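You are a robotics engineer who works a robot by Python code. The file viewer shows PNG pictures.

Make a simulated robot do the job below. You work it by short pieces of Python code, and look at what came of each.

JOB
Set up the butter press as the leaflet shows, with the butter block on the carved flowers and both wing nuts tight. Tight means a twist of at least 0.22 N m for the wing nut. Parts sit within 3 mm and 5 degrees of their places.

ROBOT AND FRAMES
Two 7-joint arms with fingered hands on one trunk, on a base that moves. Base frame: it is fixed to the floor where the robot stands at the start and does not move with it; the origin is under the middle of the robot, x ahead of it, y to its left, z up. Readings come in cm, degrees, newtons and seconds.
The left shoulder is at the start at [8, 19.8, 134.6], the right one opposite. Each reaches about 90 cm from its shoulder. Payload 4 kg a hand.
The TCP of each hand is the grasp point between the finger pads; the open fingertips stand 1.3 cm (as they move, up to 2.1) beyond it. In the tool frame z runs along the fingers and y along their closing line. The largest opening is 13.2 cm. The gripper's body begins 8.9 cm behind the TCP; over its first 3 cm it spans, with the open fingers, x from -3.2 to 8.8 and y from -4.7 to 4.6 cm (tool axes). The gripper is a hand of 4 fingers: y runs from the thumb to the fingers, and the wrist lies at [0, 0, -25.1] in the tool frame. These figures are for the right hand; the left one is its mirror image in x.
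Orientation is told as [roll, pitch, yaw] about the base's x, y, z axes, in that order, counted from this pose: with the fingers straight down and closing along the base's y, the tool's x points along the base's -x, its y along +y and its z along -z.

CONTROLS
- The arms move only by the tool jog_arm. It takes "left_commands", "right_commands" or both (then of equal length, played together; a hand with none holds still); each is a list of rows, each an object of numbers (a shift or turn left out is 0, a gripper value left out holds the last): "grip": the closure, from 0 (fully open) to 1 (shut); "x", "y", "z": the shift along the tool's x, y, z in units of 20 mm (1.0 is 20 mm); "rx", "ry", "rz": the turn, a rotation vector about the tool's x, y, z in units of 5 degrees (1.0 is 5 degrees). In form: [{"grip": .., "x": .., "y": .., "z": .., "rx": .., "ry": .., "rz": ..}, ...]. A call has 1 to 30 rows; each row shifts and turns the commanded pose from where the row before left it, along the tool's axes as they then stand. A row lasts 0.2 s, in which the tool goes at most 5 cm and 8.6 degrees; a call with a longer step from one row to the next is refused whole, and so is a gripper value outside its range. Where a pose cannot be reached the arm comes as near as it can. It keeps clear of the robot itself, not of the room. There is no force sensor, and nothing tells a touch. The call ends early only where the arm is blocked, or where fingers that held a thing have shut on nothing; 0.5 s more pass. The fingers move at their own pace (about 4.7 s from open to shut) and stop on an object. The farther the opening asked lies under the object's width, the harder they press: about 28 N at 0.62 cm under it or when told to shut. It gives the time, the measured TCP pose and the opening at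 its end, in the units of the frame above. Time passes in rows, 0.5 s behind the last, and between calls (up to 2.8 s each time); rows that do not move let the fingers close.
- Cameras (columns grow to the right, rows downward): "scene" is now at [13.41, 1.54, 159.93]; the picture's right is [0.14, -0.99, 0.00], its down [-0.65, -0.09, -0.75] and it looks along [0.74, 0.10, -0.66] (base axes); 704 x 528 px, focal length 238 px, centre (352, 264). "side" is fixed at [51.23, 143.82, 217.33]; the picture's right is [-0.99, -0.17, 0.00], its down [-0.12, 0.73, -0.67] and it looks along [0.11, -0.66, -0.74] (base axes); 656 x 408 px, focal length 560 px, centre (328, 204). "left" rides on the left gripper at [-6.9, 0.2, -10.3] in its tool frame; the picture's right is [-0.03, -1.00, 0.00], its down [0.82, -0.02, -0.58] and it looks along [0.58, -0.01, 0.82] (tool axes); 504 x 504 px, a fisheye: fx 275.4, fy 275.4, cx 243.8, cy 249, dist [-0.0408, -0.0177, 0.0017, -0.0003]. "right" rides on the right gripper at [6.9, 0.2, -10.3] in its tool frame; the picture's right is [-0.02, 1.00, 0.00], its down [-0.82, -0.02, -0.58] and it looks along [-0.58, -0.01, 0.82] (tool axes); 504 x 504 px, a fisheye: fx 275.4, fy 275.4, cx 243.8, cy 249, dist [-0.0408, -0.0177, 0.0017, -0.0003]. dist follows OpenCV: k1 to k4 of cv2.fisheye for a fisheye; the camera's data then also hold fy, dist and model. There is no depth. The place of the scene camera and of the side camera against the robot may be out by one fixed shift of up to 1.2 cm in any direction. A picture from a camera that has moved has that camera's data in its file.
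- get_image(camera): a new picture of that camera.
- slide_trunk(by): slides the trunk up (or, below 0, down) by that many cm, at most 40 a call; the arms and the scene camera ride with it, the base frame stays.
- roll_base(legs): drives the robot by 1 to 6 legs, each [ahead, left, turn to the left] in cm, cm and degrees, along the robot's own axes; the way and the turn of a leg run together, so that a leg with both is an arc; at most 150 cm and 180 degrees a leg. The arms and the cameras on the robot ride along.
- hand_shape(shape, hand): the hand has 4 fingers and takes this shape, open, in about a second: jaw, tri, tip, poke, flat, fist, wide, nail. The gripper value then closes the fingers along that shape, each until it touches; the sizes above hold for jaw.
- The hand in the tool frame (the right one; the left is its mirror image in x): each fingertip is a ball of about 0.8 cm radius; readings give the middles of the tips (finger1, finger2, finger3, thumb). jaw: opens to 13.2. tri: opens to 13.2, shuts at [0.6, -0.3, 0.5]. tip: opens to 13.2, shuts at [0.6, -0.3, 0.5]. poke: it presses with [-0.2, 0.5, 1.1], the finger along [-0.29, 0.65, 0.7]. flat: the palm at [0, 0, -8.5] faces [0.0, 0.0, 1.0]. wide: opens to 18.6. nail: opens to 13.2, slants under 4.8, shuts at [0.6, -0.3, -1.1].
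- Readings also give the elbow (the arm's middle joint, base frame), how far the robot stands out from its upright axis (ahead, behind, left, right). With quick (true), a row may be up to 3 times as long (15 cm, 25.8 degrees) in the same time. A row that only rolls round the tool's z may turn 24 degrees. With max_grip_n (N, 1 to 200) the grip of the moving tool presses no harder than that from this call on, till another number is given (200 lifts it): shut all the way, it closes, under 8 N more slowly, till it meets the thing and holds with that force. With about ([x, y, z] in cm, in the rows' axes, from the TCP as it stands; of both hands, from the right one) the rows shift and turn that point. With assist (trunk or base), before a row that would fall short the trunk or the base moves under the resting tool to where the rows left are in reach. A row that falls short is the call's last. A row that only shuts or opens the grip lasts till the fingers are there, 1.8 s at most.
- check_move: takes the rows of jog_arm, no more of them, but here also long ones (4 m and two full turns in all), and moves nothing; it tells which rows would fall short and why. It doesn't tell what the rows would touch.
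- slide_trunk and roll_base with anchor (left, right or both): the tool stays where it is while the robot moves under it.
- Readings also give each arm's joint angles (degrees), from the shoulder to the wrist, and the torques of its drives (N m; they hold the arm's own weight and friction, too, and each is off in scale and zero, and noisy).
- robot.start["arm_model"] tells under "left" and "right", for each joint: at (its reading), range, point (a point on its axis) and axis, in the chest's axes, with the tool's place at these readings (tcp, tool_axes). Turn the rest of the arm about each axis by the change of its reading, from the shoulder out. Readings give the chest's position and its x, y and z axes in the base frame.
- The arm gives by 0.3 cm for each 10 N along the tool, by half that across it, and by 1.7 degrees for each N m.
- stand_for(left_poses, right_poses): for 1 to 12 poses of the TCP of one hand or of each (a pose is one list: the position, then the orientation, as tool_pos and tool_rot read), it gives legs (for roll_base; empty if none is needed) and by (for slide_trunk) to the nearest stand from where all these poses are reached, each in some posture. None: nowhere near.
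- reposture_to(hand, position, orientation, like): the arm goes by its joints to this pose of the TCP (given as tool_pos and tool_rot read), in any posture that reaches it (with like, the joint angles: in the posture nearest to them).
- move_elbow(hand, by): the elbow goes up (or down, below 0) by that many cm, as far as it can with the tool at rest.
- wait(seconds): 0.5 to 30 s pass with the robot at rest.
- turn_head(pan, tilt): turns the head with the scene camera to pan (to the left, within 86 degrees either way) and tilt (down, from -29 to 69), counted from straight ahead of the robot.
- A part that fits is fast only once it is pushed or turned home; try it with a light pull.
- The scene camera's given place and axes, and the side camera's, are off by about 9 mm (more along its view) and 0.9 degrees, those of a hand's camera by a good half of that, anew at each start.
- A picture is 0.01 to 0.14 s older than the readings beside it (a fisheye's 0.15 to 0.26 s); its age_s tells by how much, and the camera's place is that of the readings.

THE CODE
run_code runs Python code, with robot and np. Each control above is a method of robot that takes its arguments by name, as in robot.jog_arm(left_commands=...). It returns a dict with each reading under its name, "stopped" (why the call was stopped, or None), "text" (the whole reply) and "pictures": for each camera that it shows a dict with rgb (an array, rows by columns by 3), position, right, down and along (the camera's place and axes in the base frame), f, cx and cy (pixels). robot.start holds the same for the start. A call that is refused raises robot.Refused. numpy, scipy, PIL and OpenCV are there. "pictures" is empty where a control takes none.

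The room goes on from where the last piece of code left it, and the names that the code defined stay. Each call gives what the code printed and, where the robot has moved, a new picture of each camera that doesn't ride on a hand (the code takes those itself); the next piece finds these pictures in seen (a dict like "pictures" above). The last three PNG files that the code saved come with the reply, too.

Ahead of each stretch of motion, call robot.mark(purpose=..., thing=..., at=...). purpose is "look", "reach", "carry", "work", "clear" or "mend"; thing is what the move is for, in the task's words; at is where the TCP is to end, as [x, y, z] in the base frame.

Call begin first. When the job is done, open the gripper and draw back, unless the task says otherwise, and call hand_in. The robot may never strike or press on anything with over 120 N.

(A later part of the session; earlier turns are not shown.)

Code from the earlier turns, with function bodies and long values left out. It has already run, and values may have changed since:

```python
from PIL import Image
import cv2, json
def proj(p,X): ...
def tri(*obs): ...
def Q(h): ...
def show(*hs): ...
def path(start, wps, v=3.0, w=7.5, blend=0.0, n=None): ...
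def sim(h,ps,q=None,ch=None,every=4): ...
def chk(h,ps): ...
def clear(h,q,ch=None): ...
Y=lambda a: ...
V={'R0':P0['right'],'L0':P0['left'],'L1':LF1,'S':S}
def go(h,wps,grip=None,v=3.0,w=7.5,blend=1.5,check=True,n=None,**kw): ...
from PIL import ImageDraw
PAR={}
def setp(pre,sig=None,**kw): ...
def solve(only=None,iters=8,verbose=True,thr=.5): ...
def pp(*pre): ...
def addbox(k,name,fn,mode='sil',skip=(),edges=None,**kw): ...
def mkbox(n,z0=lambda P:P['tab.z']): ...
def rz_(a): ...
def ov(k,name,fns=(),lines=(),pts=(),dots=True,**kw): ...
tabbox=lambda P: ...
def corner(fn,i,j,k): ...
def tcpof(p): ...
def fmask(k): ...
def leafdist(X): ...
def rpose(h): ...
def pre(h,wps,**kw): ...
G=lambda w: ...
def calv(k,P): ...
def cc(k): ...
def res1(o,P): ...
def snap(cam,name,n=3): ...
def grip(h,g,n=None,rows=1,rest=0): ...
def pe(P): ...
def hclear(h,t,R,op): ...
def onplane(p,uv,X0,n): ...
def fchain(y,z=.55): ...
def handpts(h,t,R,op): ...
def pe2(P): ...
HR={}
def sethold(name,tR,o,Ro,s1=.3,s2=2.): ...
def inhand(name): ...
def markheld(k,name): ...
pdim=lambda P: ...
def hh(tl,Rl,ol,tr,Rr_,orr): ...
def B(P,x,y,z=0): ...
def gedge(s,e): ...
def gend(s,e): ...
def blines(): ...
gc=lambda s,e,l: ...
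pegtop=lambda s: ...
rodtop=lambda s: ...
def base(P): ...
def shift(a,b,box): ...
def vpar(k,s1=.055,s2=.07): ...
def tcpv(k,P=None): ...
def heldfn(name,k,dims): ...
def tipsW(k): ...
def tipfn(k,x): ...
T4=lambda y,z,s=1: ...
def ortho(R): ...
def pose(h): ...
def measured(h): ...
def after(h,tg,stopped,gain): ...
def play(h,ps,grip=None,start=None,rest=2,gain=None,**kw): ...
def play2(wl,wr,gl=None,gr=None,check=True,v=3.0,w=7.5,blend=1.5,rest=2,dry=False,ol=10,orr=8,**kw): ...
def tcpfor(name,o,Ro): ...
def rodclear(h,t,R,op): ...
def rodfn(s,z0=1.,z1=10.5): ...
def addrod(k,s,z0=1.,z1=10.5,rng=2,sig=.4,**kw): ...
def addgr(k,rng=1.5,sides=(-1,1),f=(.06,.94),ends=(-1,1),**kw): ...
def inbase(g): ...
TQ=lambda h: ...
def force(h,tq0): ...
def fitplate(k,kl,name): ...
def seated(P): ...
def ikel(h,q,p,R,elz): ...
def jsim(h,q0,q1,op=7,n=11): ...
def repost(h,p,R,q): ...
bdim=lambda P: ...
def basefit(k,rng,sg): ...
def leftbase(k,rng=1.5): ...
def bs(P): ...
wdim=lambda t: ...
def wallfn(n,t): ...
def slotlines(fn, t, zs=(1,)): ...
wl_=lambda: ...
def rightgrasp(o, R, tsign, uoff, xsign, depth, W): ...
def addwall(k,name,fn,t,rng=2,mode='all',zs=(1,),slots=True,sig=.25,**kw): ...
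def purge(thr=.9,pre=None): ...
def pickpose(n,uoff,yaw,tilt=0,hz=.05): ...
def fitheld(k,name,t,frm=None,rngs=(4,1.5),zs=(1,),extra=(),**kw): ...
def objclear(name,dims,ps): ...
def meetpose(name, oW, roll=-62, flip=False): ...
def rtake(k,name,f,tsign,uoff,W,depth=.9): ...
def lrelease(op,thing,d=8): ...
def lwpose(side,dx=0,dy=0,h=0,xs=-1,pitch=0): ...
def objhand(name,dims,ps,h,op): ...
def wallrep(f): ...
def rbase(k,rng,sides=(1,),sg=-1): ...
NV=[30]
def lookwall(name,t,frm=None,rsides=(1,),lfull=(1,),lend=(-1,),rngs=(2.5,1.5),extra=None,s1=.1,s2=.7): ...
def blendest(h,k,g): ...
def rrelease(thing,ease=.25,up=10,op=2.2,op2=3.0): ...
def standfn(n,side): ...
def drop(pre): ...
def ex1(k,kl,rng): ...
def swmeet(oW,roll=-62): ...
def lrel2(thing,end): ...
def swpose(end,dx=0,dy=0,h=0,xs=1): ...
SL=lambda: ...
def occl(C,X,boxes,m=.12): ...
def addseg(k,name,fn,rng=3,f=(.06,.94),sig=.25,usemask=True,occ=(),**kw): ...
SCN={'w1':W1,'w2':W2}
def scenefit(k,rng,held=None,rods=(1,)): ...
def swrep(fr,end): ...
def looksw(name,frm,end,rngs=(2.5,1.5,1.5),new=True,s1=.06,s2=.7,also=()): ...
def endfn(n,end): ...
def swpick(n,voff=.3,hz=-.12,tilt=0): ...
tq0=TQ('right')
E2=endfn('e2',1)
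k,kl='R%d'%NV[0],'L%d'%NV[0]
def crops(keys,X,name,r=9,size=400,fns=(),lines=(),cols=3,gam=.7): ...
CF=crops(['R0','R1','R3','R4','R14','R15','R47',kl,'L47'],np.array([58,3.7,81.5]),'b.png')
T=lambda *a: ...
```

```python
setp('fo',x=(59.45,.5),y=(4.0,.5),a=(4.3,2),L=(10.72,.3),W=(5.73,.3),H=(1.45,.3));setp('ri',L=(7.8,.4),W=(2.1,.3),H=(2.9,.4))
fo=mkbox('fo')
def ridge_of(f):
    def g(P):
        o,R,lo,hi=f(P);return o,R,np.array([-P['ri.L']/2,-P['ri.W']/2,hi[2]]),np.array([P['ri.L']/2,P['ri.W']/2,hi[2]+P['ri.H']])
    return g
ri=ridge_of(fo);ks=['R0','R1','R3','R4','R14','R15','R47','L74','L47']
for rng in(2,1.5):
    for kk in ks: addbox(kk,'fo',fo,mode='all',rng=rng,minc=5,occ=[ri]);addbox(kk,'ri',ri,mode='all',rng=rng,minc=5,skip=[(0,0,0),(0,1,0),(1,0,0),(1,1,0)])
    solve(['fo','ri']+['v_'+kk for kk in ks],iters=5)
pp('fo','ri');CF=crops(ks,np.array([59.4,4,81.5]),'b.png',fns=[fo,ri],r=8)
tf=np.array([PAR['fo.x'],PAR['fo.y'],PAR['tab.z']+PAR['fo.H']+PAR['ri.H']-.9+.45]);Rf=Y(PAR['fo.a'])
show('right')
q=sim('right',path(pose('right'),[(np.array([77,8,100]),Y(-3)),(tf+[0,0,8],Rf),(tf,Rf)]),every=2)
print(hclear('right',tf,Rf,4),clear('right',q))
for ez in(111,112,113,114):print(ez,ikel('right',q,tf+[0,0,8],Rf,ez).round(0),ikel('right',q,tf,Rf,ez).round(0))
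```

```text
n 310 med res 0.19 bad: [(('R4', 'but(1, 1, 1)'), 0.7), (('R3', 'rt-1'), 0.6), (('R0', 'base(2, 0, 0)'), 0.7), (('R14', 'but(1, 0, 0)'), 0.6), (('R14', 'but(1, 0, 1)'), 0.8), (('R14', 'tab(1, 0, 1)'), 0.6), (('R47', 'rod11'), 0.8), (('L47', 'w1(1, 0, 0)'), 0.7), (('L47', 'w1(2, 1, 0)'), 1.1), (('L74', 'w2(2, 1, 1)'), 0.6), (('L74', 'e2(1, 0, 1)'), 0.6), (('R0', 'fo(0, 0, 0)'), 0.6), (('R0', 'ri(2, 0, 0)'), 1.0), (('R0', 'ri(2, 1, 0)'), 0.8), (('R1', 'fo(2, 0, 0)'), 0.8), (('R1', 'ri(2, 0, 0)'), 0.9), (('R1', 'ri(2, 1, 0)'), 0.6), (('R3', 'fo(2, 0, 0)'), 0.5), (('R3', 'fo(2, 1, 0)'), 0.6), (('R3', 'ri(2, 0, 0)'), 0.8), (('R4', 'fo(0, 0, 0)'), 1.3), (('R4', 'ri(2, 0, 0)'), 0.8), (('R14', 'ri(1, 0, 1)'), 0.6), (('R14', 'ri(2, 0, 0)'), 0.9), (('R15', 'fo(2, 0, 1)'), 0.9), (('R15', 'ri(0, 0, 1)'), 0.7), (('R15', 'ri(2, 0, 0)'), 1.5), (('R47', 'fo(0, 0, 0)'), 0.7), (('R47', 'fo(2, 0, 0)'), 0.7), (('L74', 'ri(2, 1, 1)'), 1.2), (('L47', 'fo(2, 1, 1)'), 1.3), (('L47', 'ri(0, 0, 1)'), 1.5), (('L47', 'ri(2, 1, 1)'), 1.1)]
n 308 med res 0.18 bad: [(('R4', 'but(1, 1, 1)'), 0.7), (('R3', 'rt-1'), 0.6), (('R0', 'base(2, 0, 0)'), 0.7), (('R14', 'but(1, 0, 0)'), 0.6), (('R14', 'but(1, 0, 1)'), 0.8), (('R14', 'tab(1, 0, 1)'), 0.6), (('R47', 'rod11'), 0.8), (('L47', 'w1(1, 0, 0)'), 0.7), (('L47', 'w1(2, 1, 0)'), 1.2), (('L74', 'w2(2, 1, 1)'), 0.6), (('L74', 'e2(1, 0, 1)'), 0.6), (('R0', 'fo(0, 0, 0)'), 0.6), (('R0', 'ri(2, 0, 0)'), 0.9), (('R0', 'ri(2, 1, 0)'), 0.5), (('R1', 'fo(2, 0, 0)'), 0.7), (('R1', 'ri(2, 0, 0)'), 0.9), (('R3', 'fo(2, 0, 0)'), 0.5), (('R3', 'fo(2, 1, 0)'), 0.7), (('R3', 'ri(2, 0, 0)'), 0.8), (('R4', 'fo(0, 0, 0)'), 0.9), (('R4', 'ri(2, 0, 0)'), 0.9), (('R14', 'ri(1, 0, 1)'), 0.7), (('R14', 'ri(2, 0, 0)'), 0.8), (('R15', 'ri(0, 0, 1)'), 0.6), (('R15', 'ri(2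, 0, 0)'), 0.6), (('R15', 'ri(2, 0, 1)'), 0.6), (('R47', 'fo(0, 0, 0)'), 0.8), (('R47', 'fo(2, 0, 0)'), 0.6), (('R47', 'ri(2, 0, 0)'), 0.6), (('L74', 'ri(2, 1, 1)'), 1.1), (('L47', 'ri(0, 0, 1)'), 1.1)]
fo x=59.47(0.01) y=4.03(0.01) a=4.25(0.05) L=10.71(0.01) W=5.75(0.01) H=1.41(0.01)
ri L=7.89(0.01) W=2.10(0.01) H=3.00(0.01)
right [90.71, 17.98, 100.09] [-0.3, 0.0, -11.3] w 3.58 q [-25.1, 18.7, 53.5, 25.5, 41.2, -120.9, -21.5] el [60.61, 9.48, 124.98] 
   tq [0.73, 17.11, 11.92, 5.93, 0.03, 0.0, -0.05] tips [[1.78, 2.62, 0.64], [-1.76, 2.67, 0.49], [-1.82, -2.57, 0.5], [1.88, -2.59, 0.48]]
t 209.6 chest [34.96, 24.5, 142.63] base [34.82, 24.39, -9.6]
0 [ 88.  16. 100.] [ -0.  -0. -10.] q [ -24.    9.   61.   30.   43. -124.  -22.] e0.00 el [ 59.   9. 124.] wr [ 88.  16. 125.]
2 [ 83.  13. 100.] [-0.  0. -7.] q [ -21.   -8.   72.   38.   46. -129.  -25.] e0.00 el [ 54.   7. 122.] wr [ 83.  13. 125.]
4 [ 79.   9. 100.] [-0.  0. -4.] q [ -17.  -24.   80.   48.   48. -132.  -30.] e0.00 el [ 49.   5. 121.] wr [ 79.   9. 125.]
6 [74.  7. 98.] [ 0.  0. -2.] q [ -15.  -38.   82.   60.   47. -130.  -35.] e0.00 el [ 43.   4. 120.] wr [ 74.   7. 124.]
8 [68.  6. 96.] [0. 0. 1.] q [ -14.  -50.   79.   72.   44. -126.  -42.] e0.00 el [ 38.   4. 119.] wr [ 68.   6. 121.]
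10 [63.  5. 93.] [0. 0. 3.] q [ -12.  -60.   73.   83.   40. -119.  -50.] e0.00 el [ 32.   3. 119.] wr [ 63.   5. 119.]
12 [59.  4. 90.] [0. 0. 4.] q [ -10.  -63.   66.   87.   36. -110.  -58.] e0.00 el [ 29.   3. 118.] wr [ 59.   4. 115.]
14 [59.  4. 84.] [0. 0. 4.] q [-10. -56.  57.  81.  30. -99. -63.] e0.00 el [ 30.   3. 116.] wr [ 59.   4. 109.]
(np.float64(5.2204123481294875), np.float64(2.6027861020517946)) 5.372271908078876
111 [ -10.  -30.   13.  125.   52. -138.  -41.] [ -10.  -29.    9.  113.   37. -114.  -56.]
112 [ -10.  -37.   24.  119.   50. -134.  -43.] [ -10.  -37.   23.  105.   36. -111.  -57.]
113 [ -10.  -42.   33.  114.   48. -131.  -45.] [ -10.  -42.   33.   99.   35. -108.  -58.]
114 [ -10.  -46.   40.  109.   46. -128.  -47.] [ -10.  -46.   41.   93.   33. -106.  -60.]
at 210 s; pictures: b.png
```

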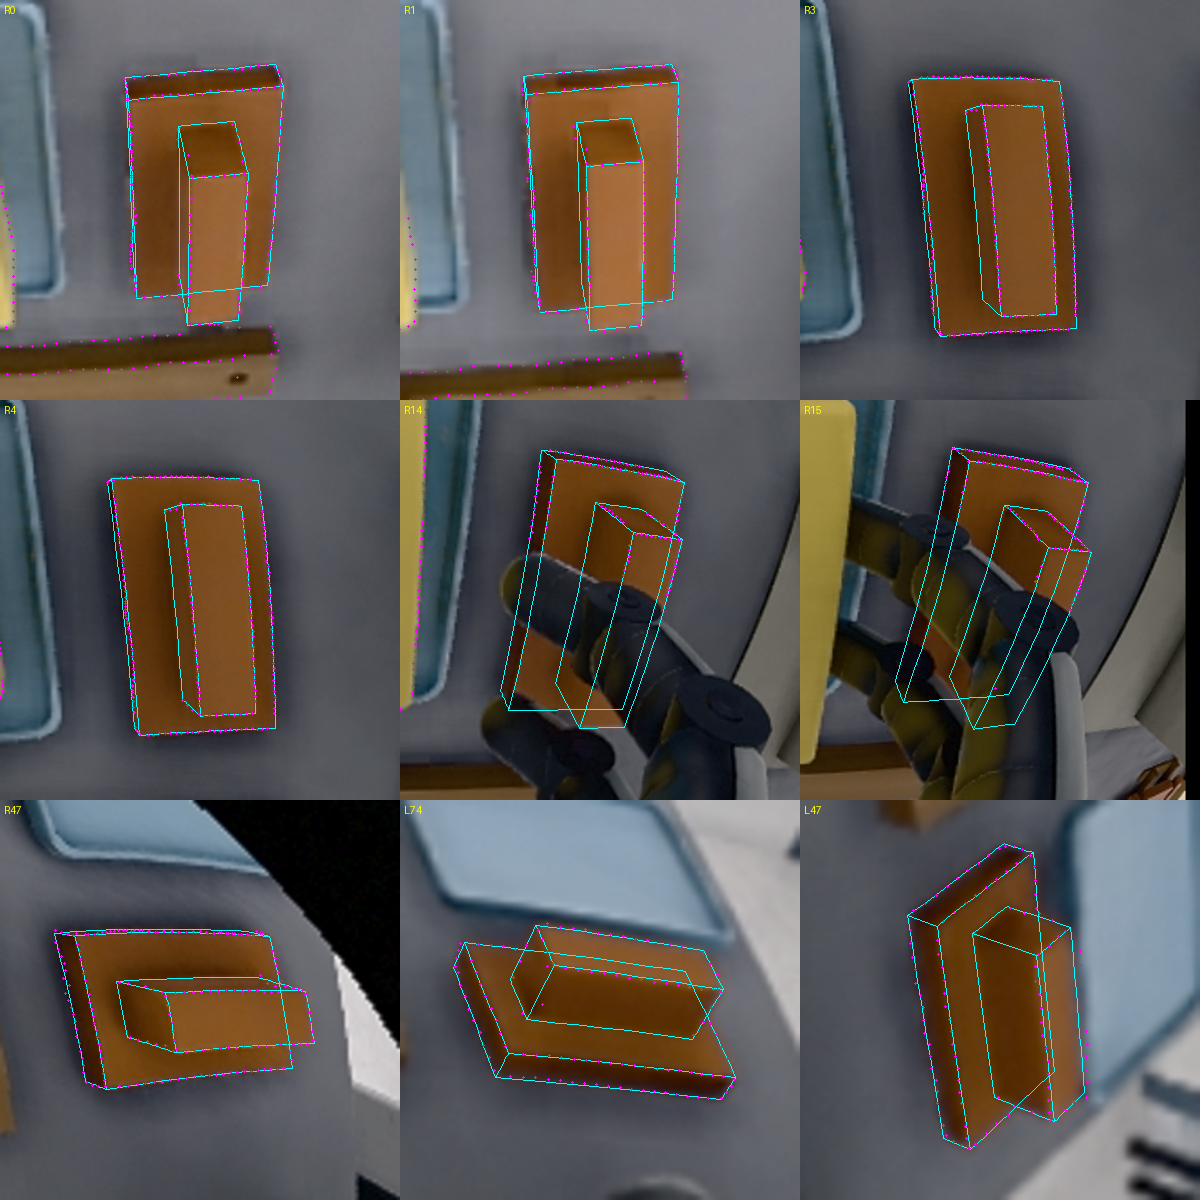

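```python
for ez in(111.5,115):
    qq=ikel('right',q,tf+[0,0,6],Rf,ez);print(ez);jsim('right',Q('right'),qq,op=3.6)
print(chk('right',path(pose('right'),[(np.array([77,6,100]),Y(-3)),(tf+[0,0,6],Rf),(tf,Rf)])))
```

```text
111.5
[ 90.6  18.  100.3] [ -0.   0. -11.] [ -25.   19.   54.   26.   41. -121.  -22.] arm 11.7 hand 16.5 tab 19.1 rod 3.2
[89.1 16.2 97.6] [ -0.   0. -10.] [ -24.   13.   50.   35.   42. -122.  -24.] arm 8.8 hand 14.4 tab 16.4 rod 2.4
[87.  14.4 95.1] [-0.  0. -8.] [ -22.    8.   46.   44.   42. -123.  -26.] arm 6.3 hand 12.2 tab 13.9 rod 3.6
[84.6 12.7 92.9] [-0.  0. -7.] [ -21.    3.   43.   54.   43. -124.  -29.] arm 4.9 hand 10.1 tab 11.7 rod 5.3
[81.7 11.  91.1] [-0.  0. -5.] [ -19.   -2.   39.   63.   43. -124.  -31.] arm 4.8 hand 8.5 tab 9.9 rod 5.2
[78.5  9.4 89.7] [-0.  0. -4.] [ -18.   -7.   36.   72.   44. -125.  -34.] arm 4.7 hand 7.3 tab 8.5 rod 6.8
[75.   8.  88.7] [-0.  0. -2.] [ -16.  -13.   32.   82.   45. -126.  -36.] arm 5.0 hand 6.5 tab 7.5 rod 9.6
[71.3  6.7 88.2] [-0.  0. -0.] [ -15.  -18.   28.   91.   45. -127.  -39.] arm 4.5 hand 6.1 tab 7.0 rod 12.6
[67.4  5.6 88.2] [-0.  0.  1.] [ -13.  -23.   25.  100.   46. -128.  -41.] arm 4.0 hand 5.0 tab 7.0 rod 15.7
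[63.4  4.7 88.8] [0. 0. 3.] [ -12.  -28.   21.  110.   46. -129.  -44.] arm 4.7 hand 5.0 tab 7.5 rod 19.3
[59.5  4.  89.8] [-0. -0.  4.] [ -10.  -34.   18.  119.   47. -130.  -46.] arm 5.6 hand 5.1 tab 8.6 rod 23.3
115
[ 90.6  18.  100.3] [ -0.   0. -11.] [ -25.   19.   54.   26.   41. -121.  -22.] arm 11.7 hand 16.5 tab 19.1 rod 3.2
[88.7 16.1 97.5] [ -0.   0. -10.] [ -24.   12.   53.   33.   41. -121.  -25.] arm 8.8 hand 14.0 tab 16.3 rod 2.4
[86.4 14.2 95. ] [-0.  0. -8.] [ -22.    5.   52.   41.   41. -121.  -28.] arm 6.6 hand 11.6 tab 13.7 rod 4.0
[83.7 12.5 92.8] [-0.  0. -7.] [ -21.   -2.   51.   48.   41. -120.  -31.] arm 5.6 hand 9.3 tab 11.6 rod 5.4
[80.7 10.8 91. ] [-0.  0. -5.] [ -19.   -9.   51.   56.   41. -120.  -34.] arm 5.4 hand 7.7 tab 9.8 rod 5.8
[77.4  9.2 89.7] [-0.  0. -4.] [ -18.  -16.   50.   63.   41. -120.  -37.] arm 5.2 hand 6.7 tab 8.4 rod 7.7
[74.   7.8 88.8] [-0.  0. -2.] [ -16.  -23.   49.   71.   41. -120.  -40.] arm 5.5 hand 6.1 tab 7.5 rod 10.5
[70.4  6.6 88.3] [-0.  0. -0.] [ -15.  -30.   49.   78.   41. -120.  -43.] arm 4.1 hand 5.5 tab 7.1 rod 13.3
[66.7  5.5 88.3] [-0.  0.  1.] [ -13.  -37.   48.   86.   41. -120.  -46.] arm 3.9 hand 4.8 tab 7.1 rod 16.3
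[63.1  4.7 88.9] [-0.  0.  3.] [ -12.  -44.   47.   94.   41. -119.  -50.] arm 4.7 hand 4.9 tab 7.6 rod 19.7
[59.5  4.  89.8] [-0. -0.  4.] [ -10.  -51.   46.  101.   40. -119.  -53.] arm 5.6 hand 5.1 tab 8.6 rod 23.3
every row is in reach
right fingertips at the last pose, as now bent (base frame): [[57.5, 6.5, 83.3], [61.0, 6.8, 83.4], [61.4, 1.6, 83.4], [57.8, 1.3, 83.4]]
at 210 s; pictures: scene, side
```

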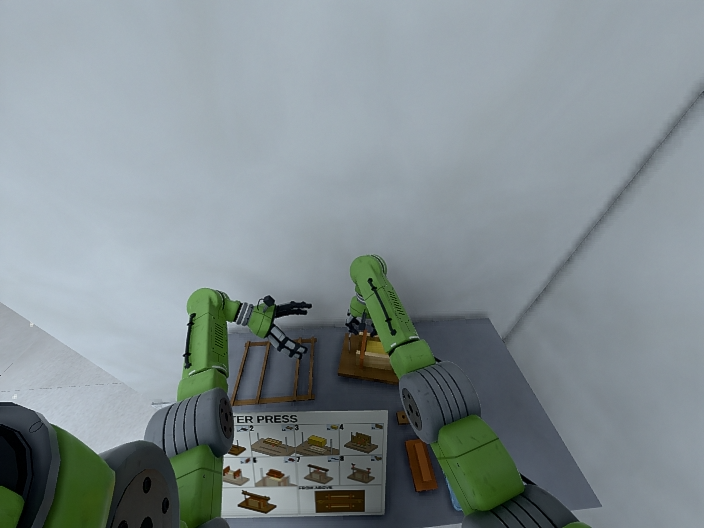

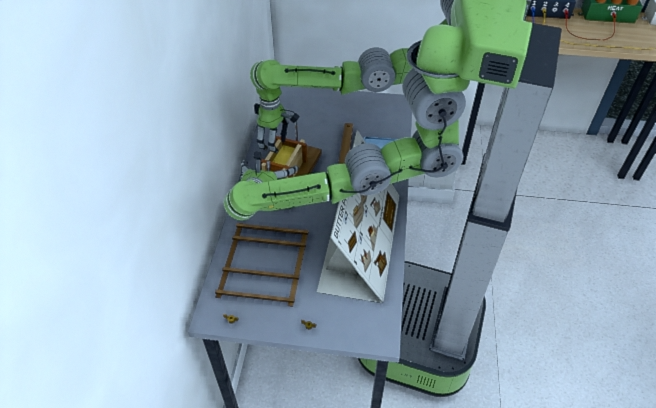

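```python
robot.mark(purpose='reach',thing='follower',at=tf.tolist())
go('right',[(np.array([79,9,99.]),Y(-4))],grip=G(4.2),rest=0)
qq=ikel('right',q,tf+[0,0,5.5],Rf,111.5);jsim('right',Q('right'),qq,op=4.2,n=6)
repost('right',tf+[0,0,5.5],Rf,qq);show('right');pre('right',[(tf,Rf)])
```

```text
right err [ 0.04 -0.07  0.17] [ 0.16 -0.13 -0.04]
[79.   8.9 99.2] [ 0. -0. -4.] [ -17.  -23.   79.   48.   47. -130.  -31.] arm 9.4 hand 6.9 tab 17.9 rod 7.4
[76.4  7.7 95.6] [ 0. -0. -2.] [ -16.  -25.   67.   62.   47. -130.  -34.] arm 7.5 hand 5.7 tab 14.3 rod 8.5
[73.   6.6 92.6] [ 0. -0. -1.] [ -15.  -28.   55.   76.   47. -129.  -38.] arm 5.6 hand 5.9 tab 11.4 rod 11.5
[68.8  5.6 90.5] [ 0. -0.  1.] [ -13.  -30.   43.   90.   46. -129.  -41.] arm 4.4 hand 5.0 tab 9.3 rod 15.3
[64.3  4.7 89.4] [ 0. -0.  3.] [ -12.  -32.   31.  104.   46. -128.  -44.] arm 4.7 hand 5.1 tab 8.2 rod 18.8
[59.5  4.  89.3] [-0.  0.  4.] [ -11.  -34.   19.  118.   46. -128.  -47.] arm 5.5 hand 5.1 tab 8.1 rod 23.1
right err [-0.09 -0.03  0.14] [-0.16 -0.1  -0.07]
right [59.49, 4.0, 89.57] [-0.2, -0.1, 4.2] w 4.19 q [-10.6, -62.8, 66.0, 87.0, 35.1, -109.4, -57.7] el [29.02, 3.16, 118.17] 
   tq [0.32, 0.1, 7.42, 5.81, 0.07, -0.08, 0.04] tips [[1.83, 2.88, 0.64], [-1.79, 2.93, 0.48], [-1.76, -2.9, 0.62], [1.75, -2.89, 0.51]]
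t 213.6 chest [34.59, 24.36, 142.36] base [34.82, 24.39, -9.6]
right        2 q [ -11.  -56.   58.   80.   31. -100.  -62.] maxerr 0.00 minclear 5.4 end 5.4 el [ 30.   3. 116.]
at 214 s; pictures: scene, side
```

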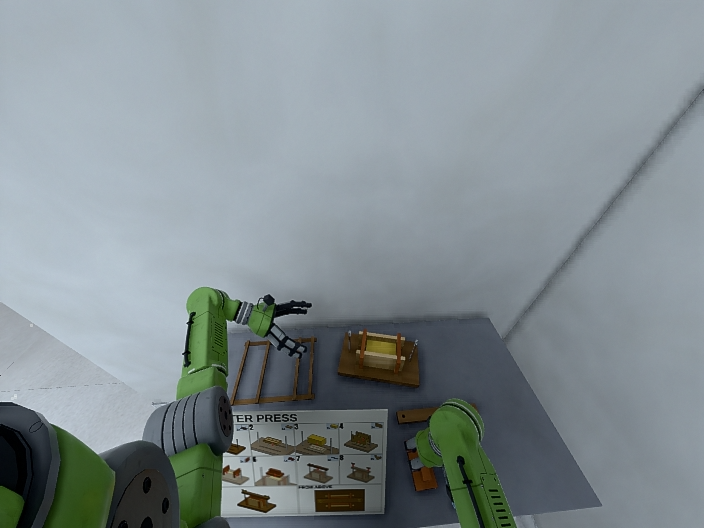

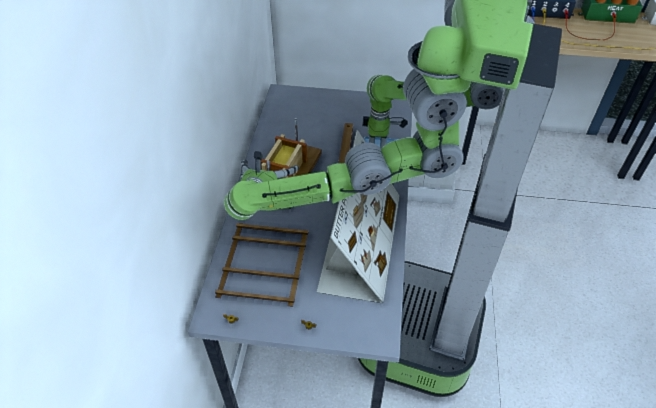

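```python
go('right',[(tf,Rf,1.5)],blend=0)
NV[0]+=1;k='R%d'%NV[0];snap('right',k)
def addfo(k,nm,f,rng,occ=()):
    g=ridge_of(f);addbox(k,nm+'p',f,mode='all',rng=rng,minc=5,occ=[g,*occ]);addbox(k,nm+'r',g,mode='all',rng=rng,minc=5,skip=[(0,0,0),(0,1,0),(1,0,0),(1,1,0)],occ=list(occ))
for rng in(4,1.5): addfo(k,'fo',fo,rng);solve(['v_'+k],iters=5)
solve(['fo','ri','v_'+k],iters=4,verbose=False);pp('fo','ri')
o,R,_,_=fo(PAR);tw=(tipsW(k)-o)@R;print(tw);ov(k,'a.png',[fo,ri],s=2,gam=.8);show('right')
```

```text
right err [ 0.1  -0.07  0.03] [-0.22  0.02 -0.06]
n 12 med res 0.23 bad: [(('R75', 'fop(2, 0, 0)'), 1.8), (('R75', 'fop(2, 0, 1)'), 0.7), (('R75', 'for(0, 0, 1)'), 0.7), (('R75', 'for(0, 1, 1)'), 0.7), (('R75', 'for(1, 0, 1)'), 1.2)]
n 11 med res 0.18 bad: [(('R75', 'fop(2, 0, 1)'), 0.7), (('R75', 'for(0, 0, 1)'), 0.6), (('R75', 'for(0, 1, 1)'), 0.7), (('R75', 'for(1, 0, 1)'), 0.9)]
fo x=59.47(0.00) y=4.03(0.00) a=4.24(0.04) L=10.70(0.01) W=5.75(0.01) H=1.41(0.01)
ri L=7.90(0.01) W=2.11(0.01) H=2.99(0.01)
[[-1.7   2.79  3.33]
 [ 1.93  2.84  3.48]
 [ 1.89 -2.99  3.35]
 [-1.62 -2.98  3.46]]
right [59.56, 3.92, 83.95] [-0.2, 0.0, 4.2] w 4.19 q [-10.6, -56.1, 58.5, 80.5, 30.5, -99.6, -62.3] el [29.61, 3.55, 116.36] 
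   tq [0.4, -0.44, 6.96, 6.17, -0.04, 0.08, 0.01] tips [[1.83, 2.88, 0.64], [-1.79, 2.93, 0.48], [-1.76, -2.9, 0.62], [1.75, -2.89, 0.51]]
t 214.8 chest [34.59, 24.36, 142.36] base [34.82, 24.39, -9.6]
at 215 s; pictures: scene, side, a.png
```

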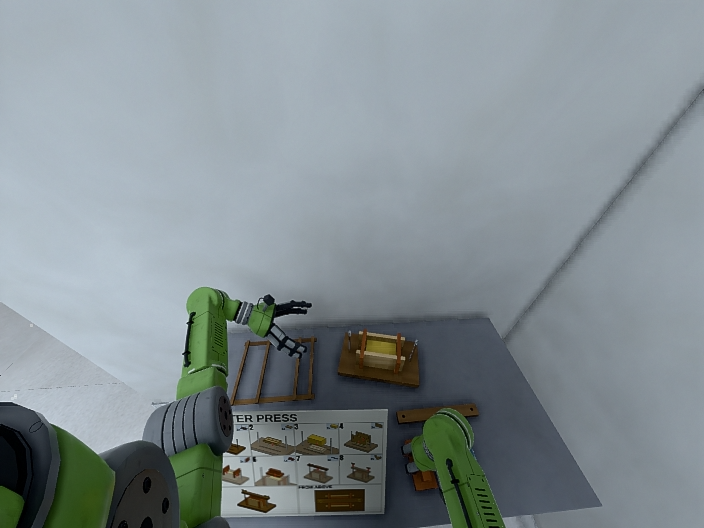

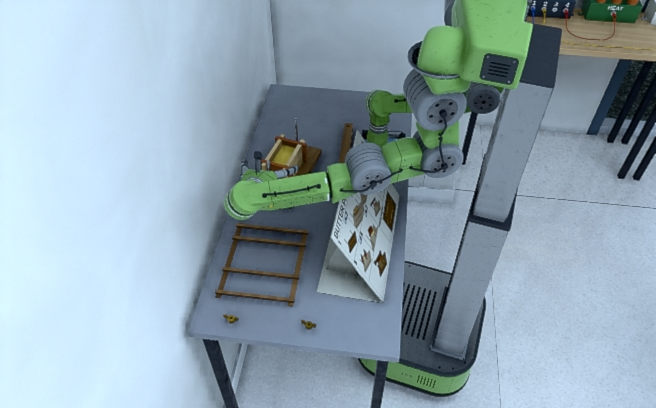

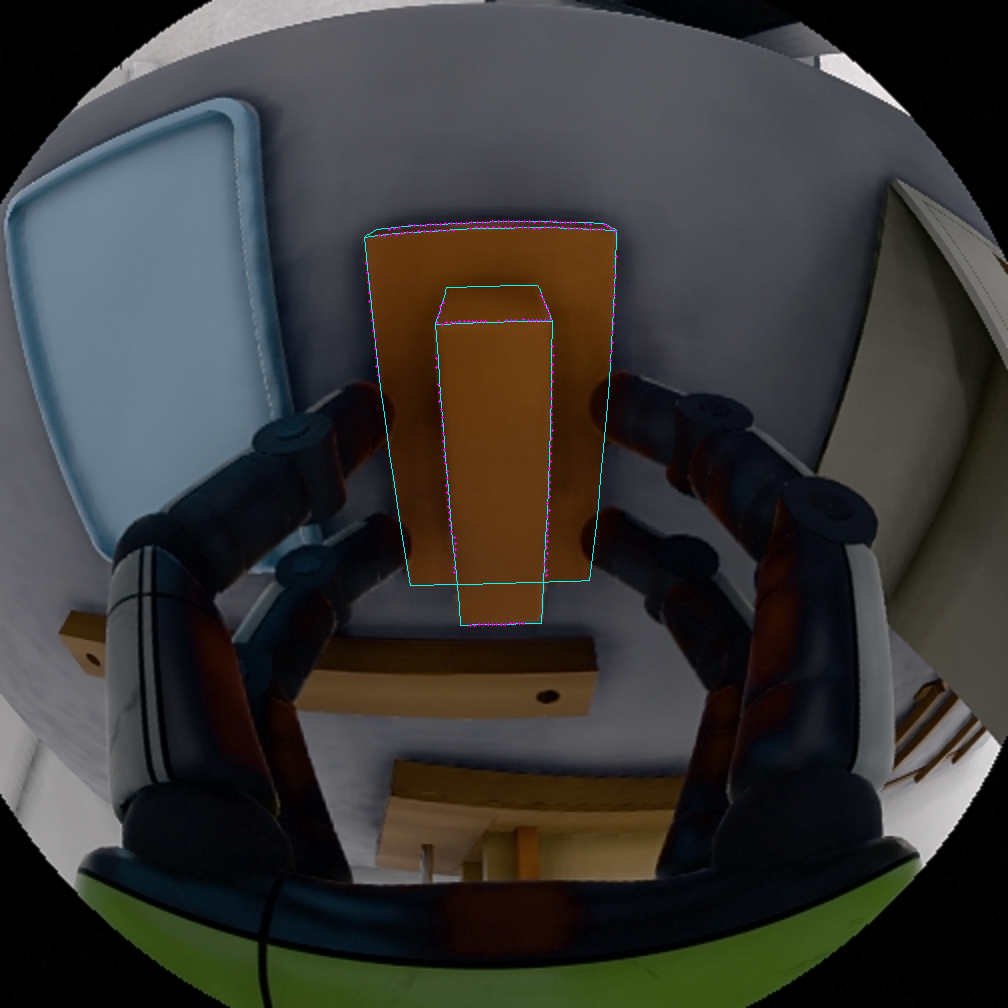

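```python
grip('right',G(1.6),14,rest=1)
def heldfo(name,k):
    def f(P):
        t,R=tcpv(k,P);return t+R@np.array([P[name+'.%d'%i] for i in range(3)]),R@cv2.Rodrigues(np.radians([P[name+'.%d'%i] for i in(3,4,5)]))[0]@HR[name],np.array([-P['fo.L']/2,-P['fo.W']/2,0]),np.array([P['fo.L']/2,P['fo.W']/2,P['fo.H']])
    return f
sethold('rf0',tcpv(k),o,R);blendest('right',k,.7)
t,Rr=pose('right');robot.mark(purpose='carry',thing='follower',at=B(PAR,0,0,9.9).tolist())
go('right',[(t+[0,0,1.8],Rr,.6)],blend=0)
NV[0]+=1;k='R%d'%NV[0];snap('right',k)
a,Ra=inhand('rf0');tt,R=tcpv(k);sethold('rf1',(tt,R),tt+R@a,R@Ra,.15,1.);fr=heldfo('rf1',k)
for rng in(4,1.5): addfo(k,'rf1',fr,rng);solve(['rf1'],iters=5)
pp('rf0','rf1');o,R,_,_=fr(PAR);print((tipsW(k)-o)@R);ov(k,'a.png',[fr,ridge_of(fr)],s=2,gam=.8)
def boxin():
    Rb_=rz_(PAR['base.a']);out={}
    for n,g in SCN.items():
        if n[0] not in'we':continue
        o,R,lo,hi=g(PAR);up=np.sign(R[2,1]);inn=np.sign((B(PAR,0,0)-o)@R[:,2]);L=5.4 if n[0]=='w' else 2.9
        out[n]=np.array([(o+R@[s*L,up*hi[1],inn*hi[2]]-B(PAR,0,0))@Rb_ for s in(-1,1)])
    return out
for n,v in boxin().items():print(n,v.round(3).tolist())
def fopose(dx=0,dy=0,h=0,da=0):
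    b=boxin();return B(PAR,(b['e1'][:,0].mean()+b['e2'][:,0].mean())/2+dx,(b['w1'][:,1].mean()+b['w2'][:,1].mean())/2+dy,h),rz_(PAR['base.a']-180+(PAR['w1.a']+PAR['w2.a'])/2+da)
tg=tcpfor('rf1',*fopose(h=8.5));t,Rr=pose('right')
wp=[(t+[5,0,7],Y(-2)),(np.array([78,6.5,99.]),Y(-75)),(tg[0]+[-1,0,2.5],tg[1]),tg+(1.3,)]
ps=path(pose('right'),wp,blend=1.5);sim('right',ps,every=2)
print(objclear('rf1',lambda P:np.array([10.7,5.75,.1]),ps),min(hclear('right',*p,2)[0] for p in ps),min(rodclear('right',*p,2) for p in ps));pre('right',wp)
```

```text
right [59.56, 3.93, 83.94] [-0.2, 0.0, 4.2] w 2.11 q [-10.6, -56.1, 58.5, 80.5, 30.4, -99.5, -62.4] el [29.61, 3.55, 116.36] 
   tq [0.61, 0.52, 7.15, 6.15, -0.05, 0.01, -0.01] tips [[1.82, 1.61, 0.4], [-1.81, 1.73, 0.41], [-1.84, -1.55, 0.35], [1.75, -1.74, 0.35]]
t 216.0 chest [34.59, 24.36, 142.36] base [34.82, 24.39, -9.6]
right err [-0.04  0.02 -0.07] [-0.08 -0.13 -0.03]
n 9 med res 0.31 bad: [(('R76', 'rf1p(1, 0, 1)'), 3.2), (('R76', 'rf1p(2, 0, 0)'), 0.5), (('R76', 'rf1p(2, 0, 1)'), 0.7), (('R76', 'rf1r(0, 1, 1)'), 1.0)]
n 12 med res 0.34 bad: [(('R76', 'rf1p(1, 0, 1)'), 1.0), (('R76', 'rf1p(2, 0, 1)'), 0.6), (('R76', 'rf1r(0, 0, 1)'), 0.8), (('R76', 'rf1r(0, 1, 1)'), 0.6)]
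rf0 0=0.13(9.00) 1=0.09(9.00) 2=3.97(9.00) 3=0.00(9.00) 4=0.00(9.00) 5=0.00(9.00)
rf1 0=0.06(0.01) 1=-0.01(0.01) 2=3.86(0.01) 3=0.14(0.12) 4=-0.66(0.09) 5=-1.53(0.12)
[[-1.66  1.66  3.48]
 [ 1.97  1.68  3.42]
 [ 1.91 -1.59  3.48]
 [-1.69 -1.69  3.53]]
w1 [[-5.394, -3.077, 7.964], [5.406, -3.062, 7.964]]
w2 [[-5.355, 2.967, 7.98], [5.445, 2.972, 7.98]]
e1 [[-5.437, 2.817, 7.959], [-5.436, -2.983, 7.959]]
e2 [[5.514, 2.903, 7.993], [5.475, -2.897, 7.993]]
0 [61.  4. 88.] [-0.  0.  2.] q [ -11.  -56.   62.   85.   36. -111.  -55.] e0.00 el [ 31.   3. 116.] wr [ 61.   4. 113.]
2 [65.  4. 92.] [-0.  0. -5.] q [ -11.  -53.   69.   82.   41. -121.  -43.] e0.00 el [ 34.   3. 117.] wr [ 65.   4. 117.]
4 [67.  5. 94.] [  0.   0. -17.] q [ -11.  -50.   75.   75.   44. -124.  -27.] e0.00 el [ 37.   3. 117.] wr [ 67.   5. 119.]
6 [70.  5. 95.] [  0.   0. -32.] q [ -12.  -46.   79.   68.   45. -126.  -11.] e0.00 el [ 40.   4. 118.] wr [ 70.   5. 120.]
8 [73.  6. 97.] [  0.   0. -47.] q [ -13.  -40.   82.   60.   45. -127.    5.] e0.00 el [ 42.   4. 119.] wr [ 73.   6. 122.]
10 [76.  6. 98.] [  0.   0. -62.] q [ -13.  -34.   85.   52.   46. -128.   21.] e0.00 el [ 45.   4. 120.] wr [ 76.   6. 123.]
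12 [79.  7. 99.] [  0.   0. -76.] q [ -14.  -25.   84.   42.   45. -127.   36.] e0.00 el [ 48.   4. 121.] wr [ 79.   7. 124.]
14 [84.  9. 98.] [  0.   0. -90.] q [ -17.  -10.   77.   31.   43. -122.   49.] e0.00 el [ 53.   5. 122.] wr [ 84.   9. 123.]
16 [88. 11. 97.] [   0.    1. -100.] q [ -18.    5.   67.   23.   39. -116.   57.] e0.00 el [ 57.   6. 123.] wr [ 88.  11. 122.]
18 [90. 12. 95.] [   0.    1. -102.] q [ -18.   12.   59.   21.   37. -111.   57.] e0.00 el [ 59.   7. 123.] wr [ 90.  12. 120.]
[8.2 2.8 9.5] 2.6980419407338623 5.596566506990425
right        19 q [ -18.   12.   59.   21.   37. -111.   57.] maxerr 0.00 minclear 5.1 end 9.7 el [ 59.   7. 123.]
at 217 s; pictures: scene, side, a.png
```

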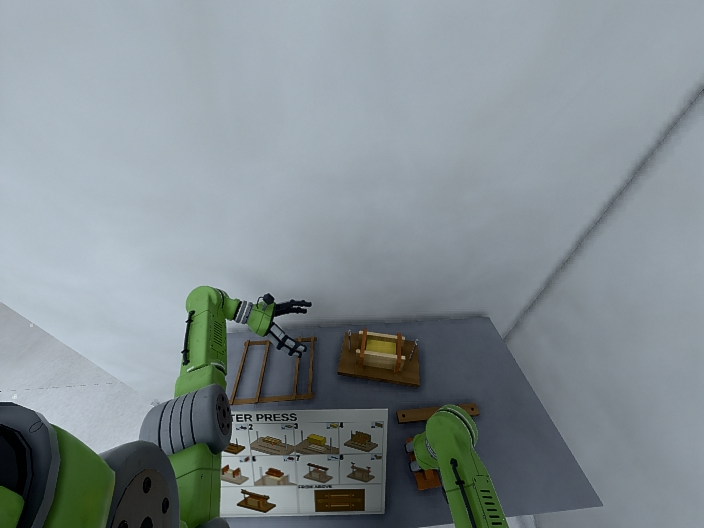

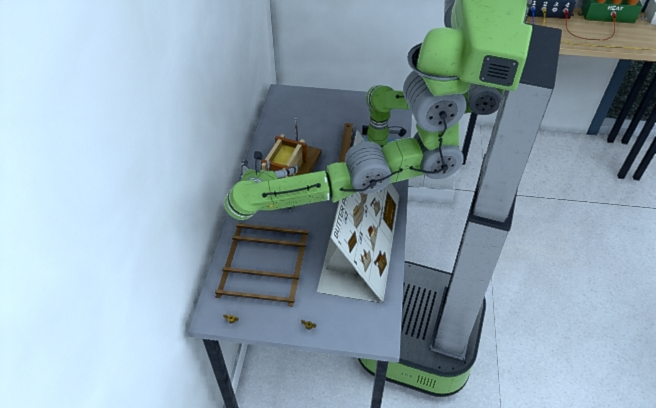

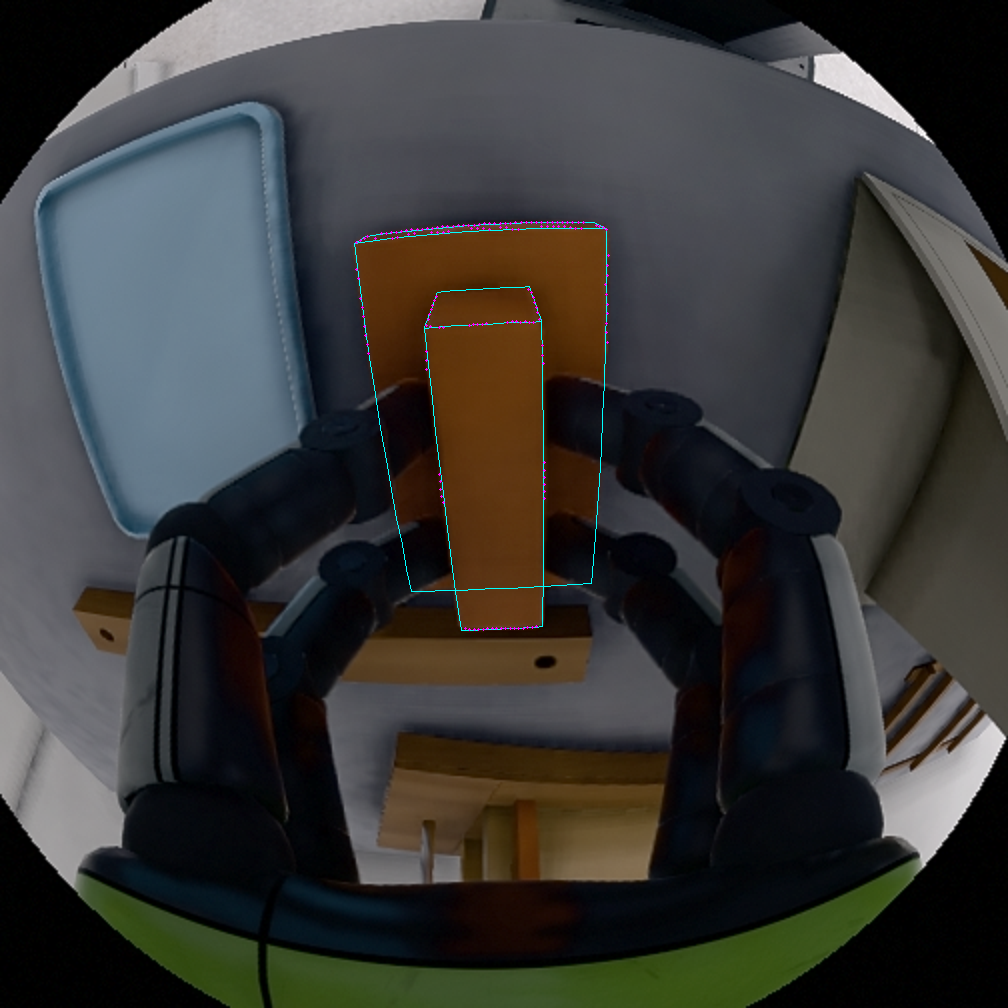

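```python
wp=[(t+[5,0,7],Y(-2)),(np.array([77,6,98.5]),Y(-72)),(np.array([83,10.5,98.5]),Y(-94)),(tg[0]+[-.7,0,2.3],tg[1]),tg+(1.3,)]
ps=path(pose('right'),wp,blend=1.5)
print(objclear('rf1',lambda P:np.array([10.7,5.75,.1]),ps),min(hclear('right',*p,2)[0] for p in ps),min(rodclear('right',*p,2) for p in ps),min(hh(*pose('left'),13,*p,2) for p in ps[-5:]))
go('right',wp)
def lookfo(name,frm,rngs=(2.5,1.5,1.5),new=True,s1=.06,s2=.5,also=()):
    if new: NV[0]+=1;snap('right','R%d'%NV[0]);snap('left','L%d'%NV[0])
    k,kl='R%d'%NV[0],'L%d'%NV[0]
    a,Ra=inhand(frm);tt,R=tcpv(k);sethold(name,(tt,R),tt+R@a,R@Ra,s1,s2);fr=heldfo(name,k)
    for i,rng in enumerate(rngs):
        for kk in(k,kl): scenefit(kk,rng,fr);addfo(kk,name,fr,min(rng,2),occ=list(SCN.values()))
        solve([name,'v_'+k,'v_'+kl,*also],verbose=i==len(rngs)-1,thr=.7,iters=5)
    pp(name,*also);o,R,lo,hi=fr(PAR);o0,R0=fopose();Rb_=rz_(PAR['base.a'])
    print('corner offsets\n',np.array([((o+R@[x,y,0])-(o0+R0@[x,y,0]))@Rb_ for x in(lo[0],hi[0]) for y in(lo[1],hi[1])]).round(2));print('vis-est',tcpv(k)[0]-pose('right')[0])
    ov(kl,'a.png',[fr,ridge_of(fr)],box=(130,40,330,290),s=4,gam=.8);ov(k,'b.png',[fr,ridge_of(fr),*SCN.values()],s=2,gam=.8)
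    return k,kl,fr
k,kl,fr=lookfo('rf2','rf1',rngs=(3.5,2,1.5))
```

```text
[8.2 3.5 9.5] 2.7809725848737976 6.150237552136309 13.908838432659437
right err [-0.06  0.07  0.05] [ 0.22 -0.07  0.15]
n 65 med res 0.18 bad: [(('L77', 'e2(1, 0, 1)'), 0.8), (('L77', 'rf2p(0, 0, 0)'), 1.0), (('L77', 'rf2p(0, 0, 1)'), 0.9), (('L77', 'rf2p(2, 1, 0)'), 0.8), (('L77', 'rf2p(2, 0, 0)'), 1.1)]
rf2 0=0.08(0.01) 1=-0.01(0.01) 2=3.87(0.01) 3=-0.00(0.11) 4=0.29(0.08) 5=0.00(0.08)
corner offsets
 [[0.04 0.16 8.53]
 [0.05 0.16 8.53]
 [0.04 0.15 8.43]
 [0.04 0.15 8.43]]
vis-est [-0.11 -0.   -0.04]
at 222 s; pictures: scene, side, a.png, b.png
```

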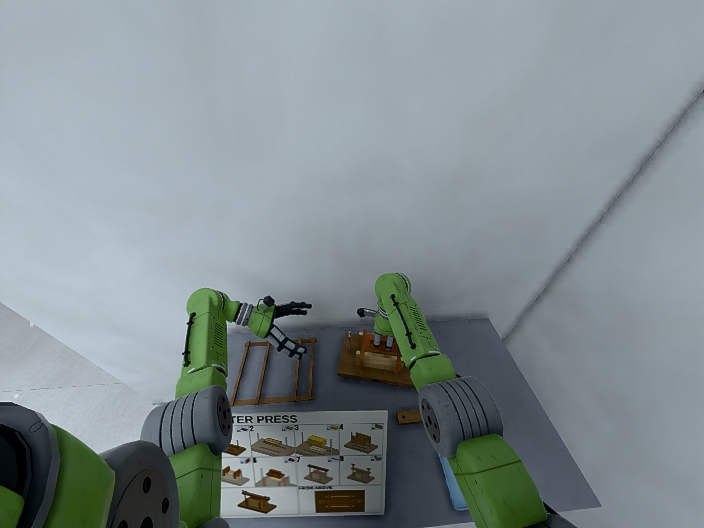

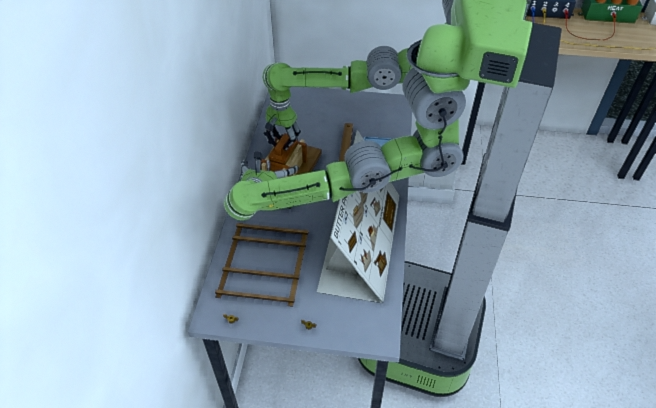

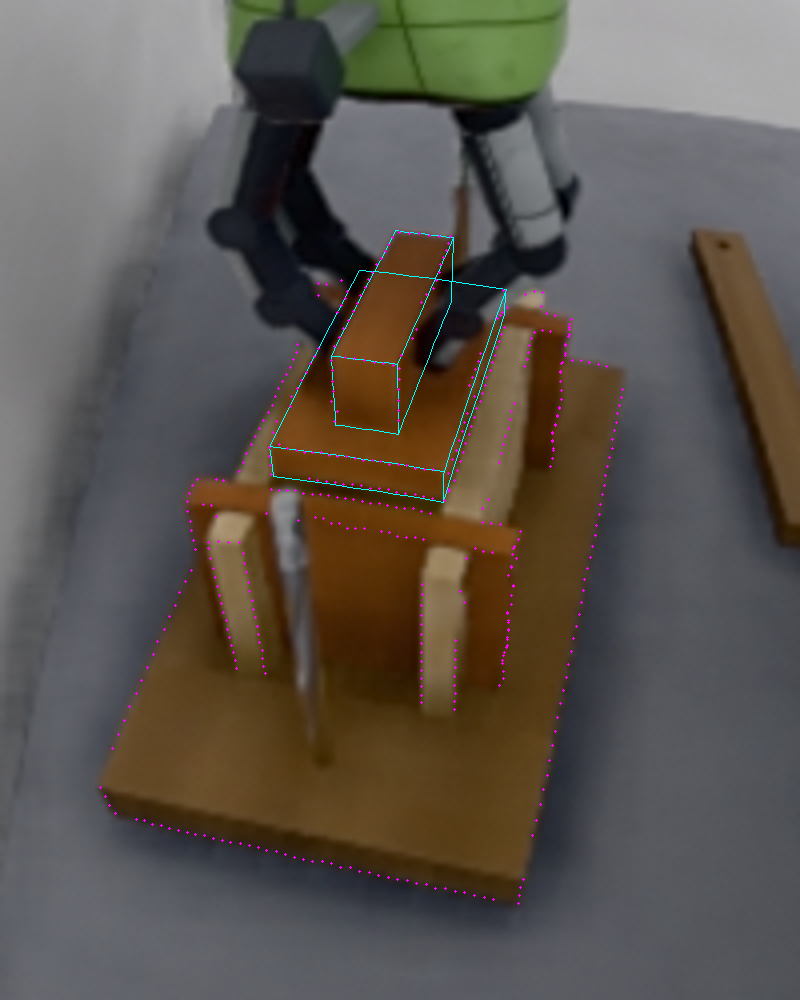

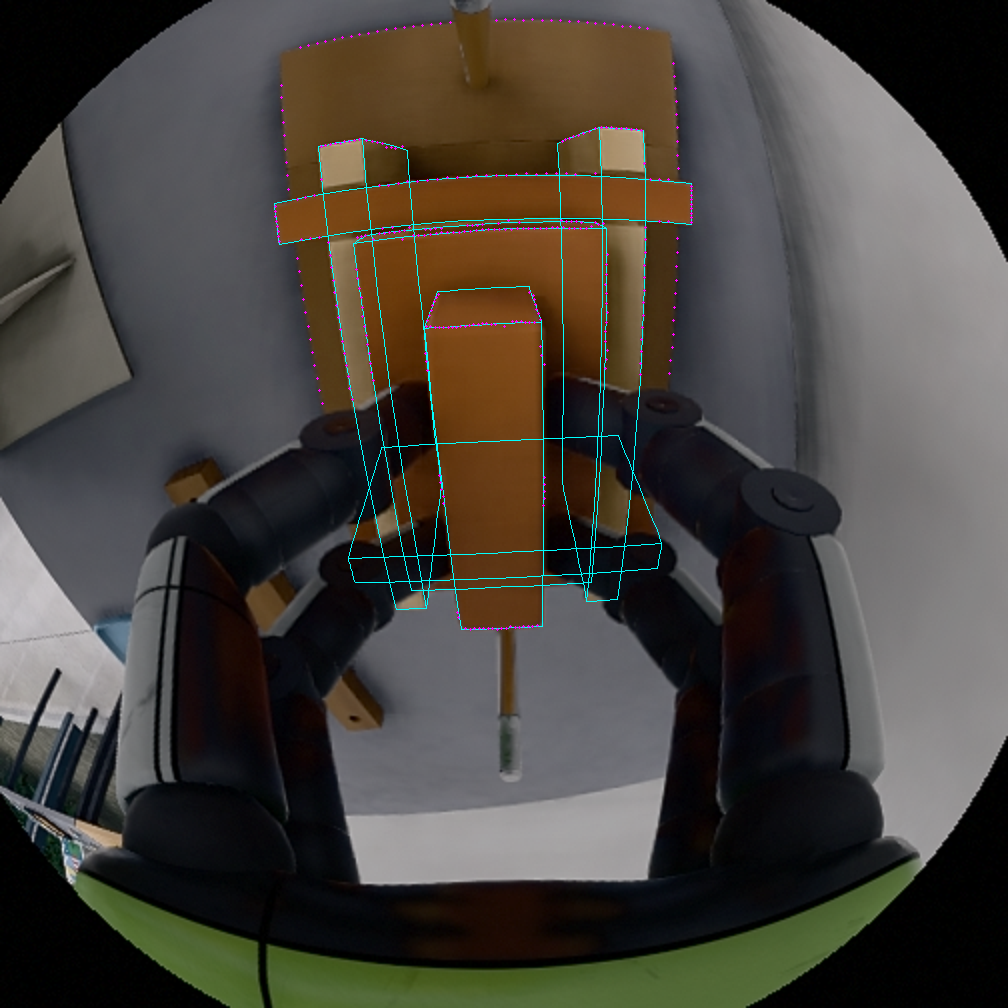

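```python
blendest('right',k,.7);tq0=TQ('right')
go('right',[tcpfor('rf2',*fopose(h=8.12))+(.2,),tcpfor('rf2',*fopose(h=7.55))+(.29,)],blend=0)
Fz=force('right',tq0);print('F',Fz)
k,kl,fr=lookfo('rf3','rf2')
if Fz[2]>-1.5 and abs(PAR['rf3.3'])<.5 and abs(PAR['rf3.4'])<.5:
    blendest('right',k,.5)
    go('right',[tcpfor('rf3',*fopose(h=6.15))+(.5,),tcpfor('rf3',*fopose(h=5.72))+(.22,)],blend=0);print('F',force('right',tq0))
    k,kl,fr=lookfo('rf4','rf3')
```

```text
right err [ 0.04  0.04 -0.05] [-0.04 -0.    0.17]
F [-0.57 -0.09  1.14]
n 59 med res 0.25 bad: [(('R78', 'e2(0, 0, 1)'), 0.9), (('L78', 'w2(2, 1, 1)'), 0.7), (('L78', 'e2(1, 0, 1)'), 0.8), (('L78', 'base(2, 1, 0)'), 0.8)]
rf3 0=0.08(0.01) 1=-0.01(0.01) 2=3.87(0.01) 3=-0.07(0.12) 4=0.02(0.10) 5=-0.05(0.10)
corner offsets
 [[ 0.03  0.01  7.49]
 [ 0.04  0.01  7.49]
 [ 0.03 -0.01  7.49]
 [ 0.04 -0.01  7.49]]
vis-est [ 0.01  0.04 -0.06]
right err [ 0.05 -0.    0.15] [-0.   -0.11  0.26]
F [-0.31 -0.05 -3.34]
n 60 med res 0.18 bad: [(('R79', 'e2(0, 0, 1)'), 1.0), (('R79', 'rf4r(0, 0, 1)'), 1.0)]
rf4 0=0.06(0.02) 1=0.03(0.01) 2=3.82(0.01) 3=0.01(0.16) 4=-0.50(0.14) 5=-0.37(0.13)
corner offsets
 [[-0.01 -0.03  5.89]
 [ 0.03 -0.03  5.9 ]
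 [-0.01 -0.12  5.99]
 [ 0.04 -0.12  5.99]]
vis-est [0.05 0.03 0.17]
at 225 s; pictures: scene, side, a.png, b.png
```

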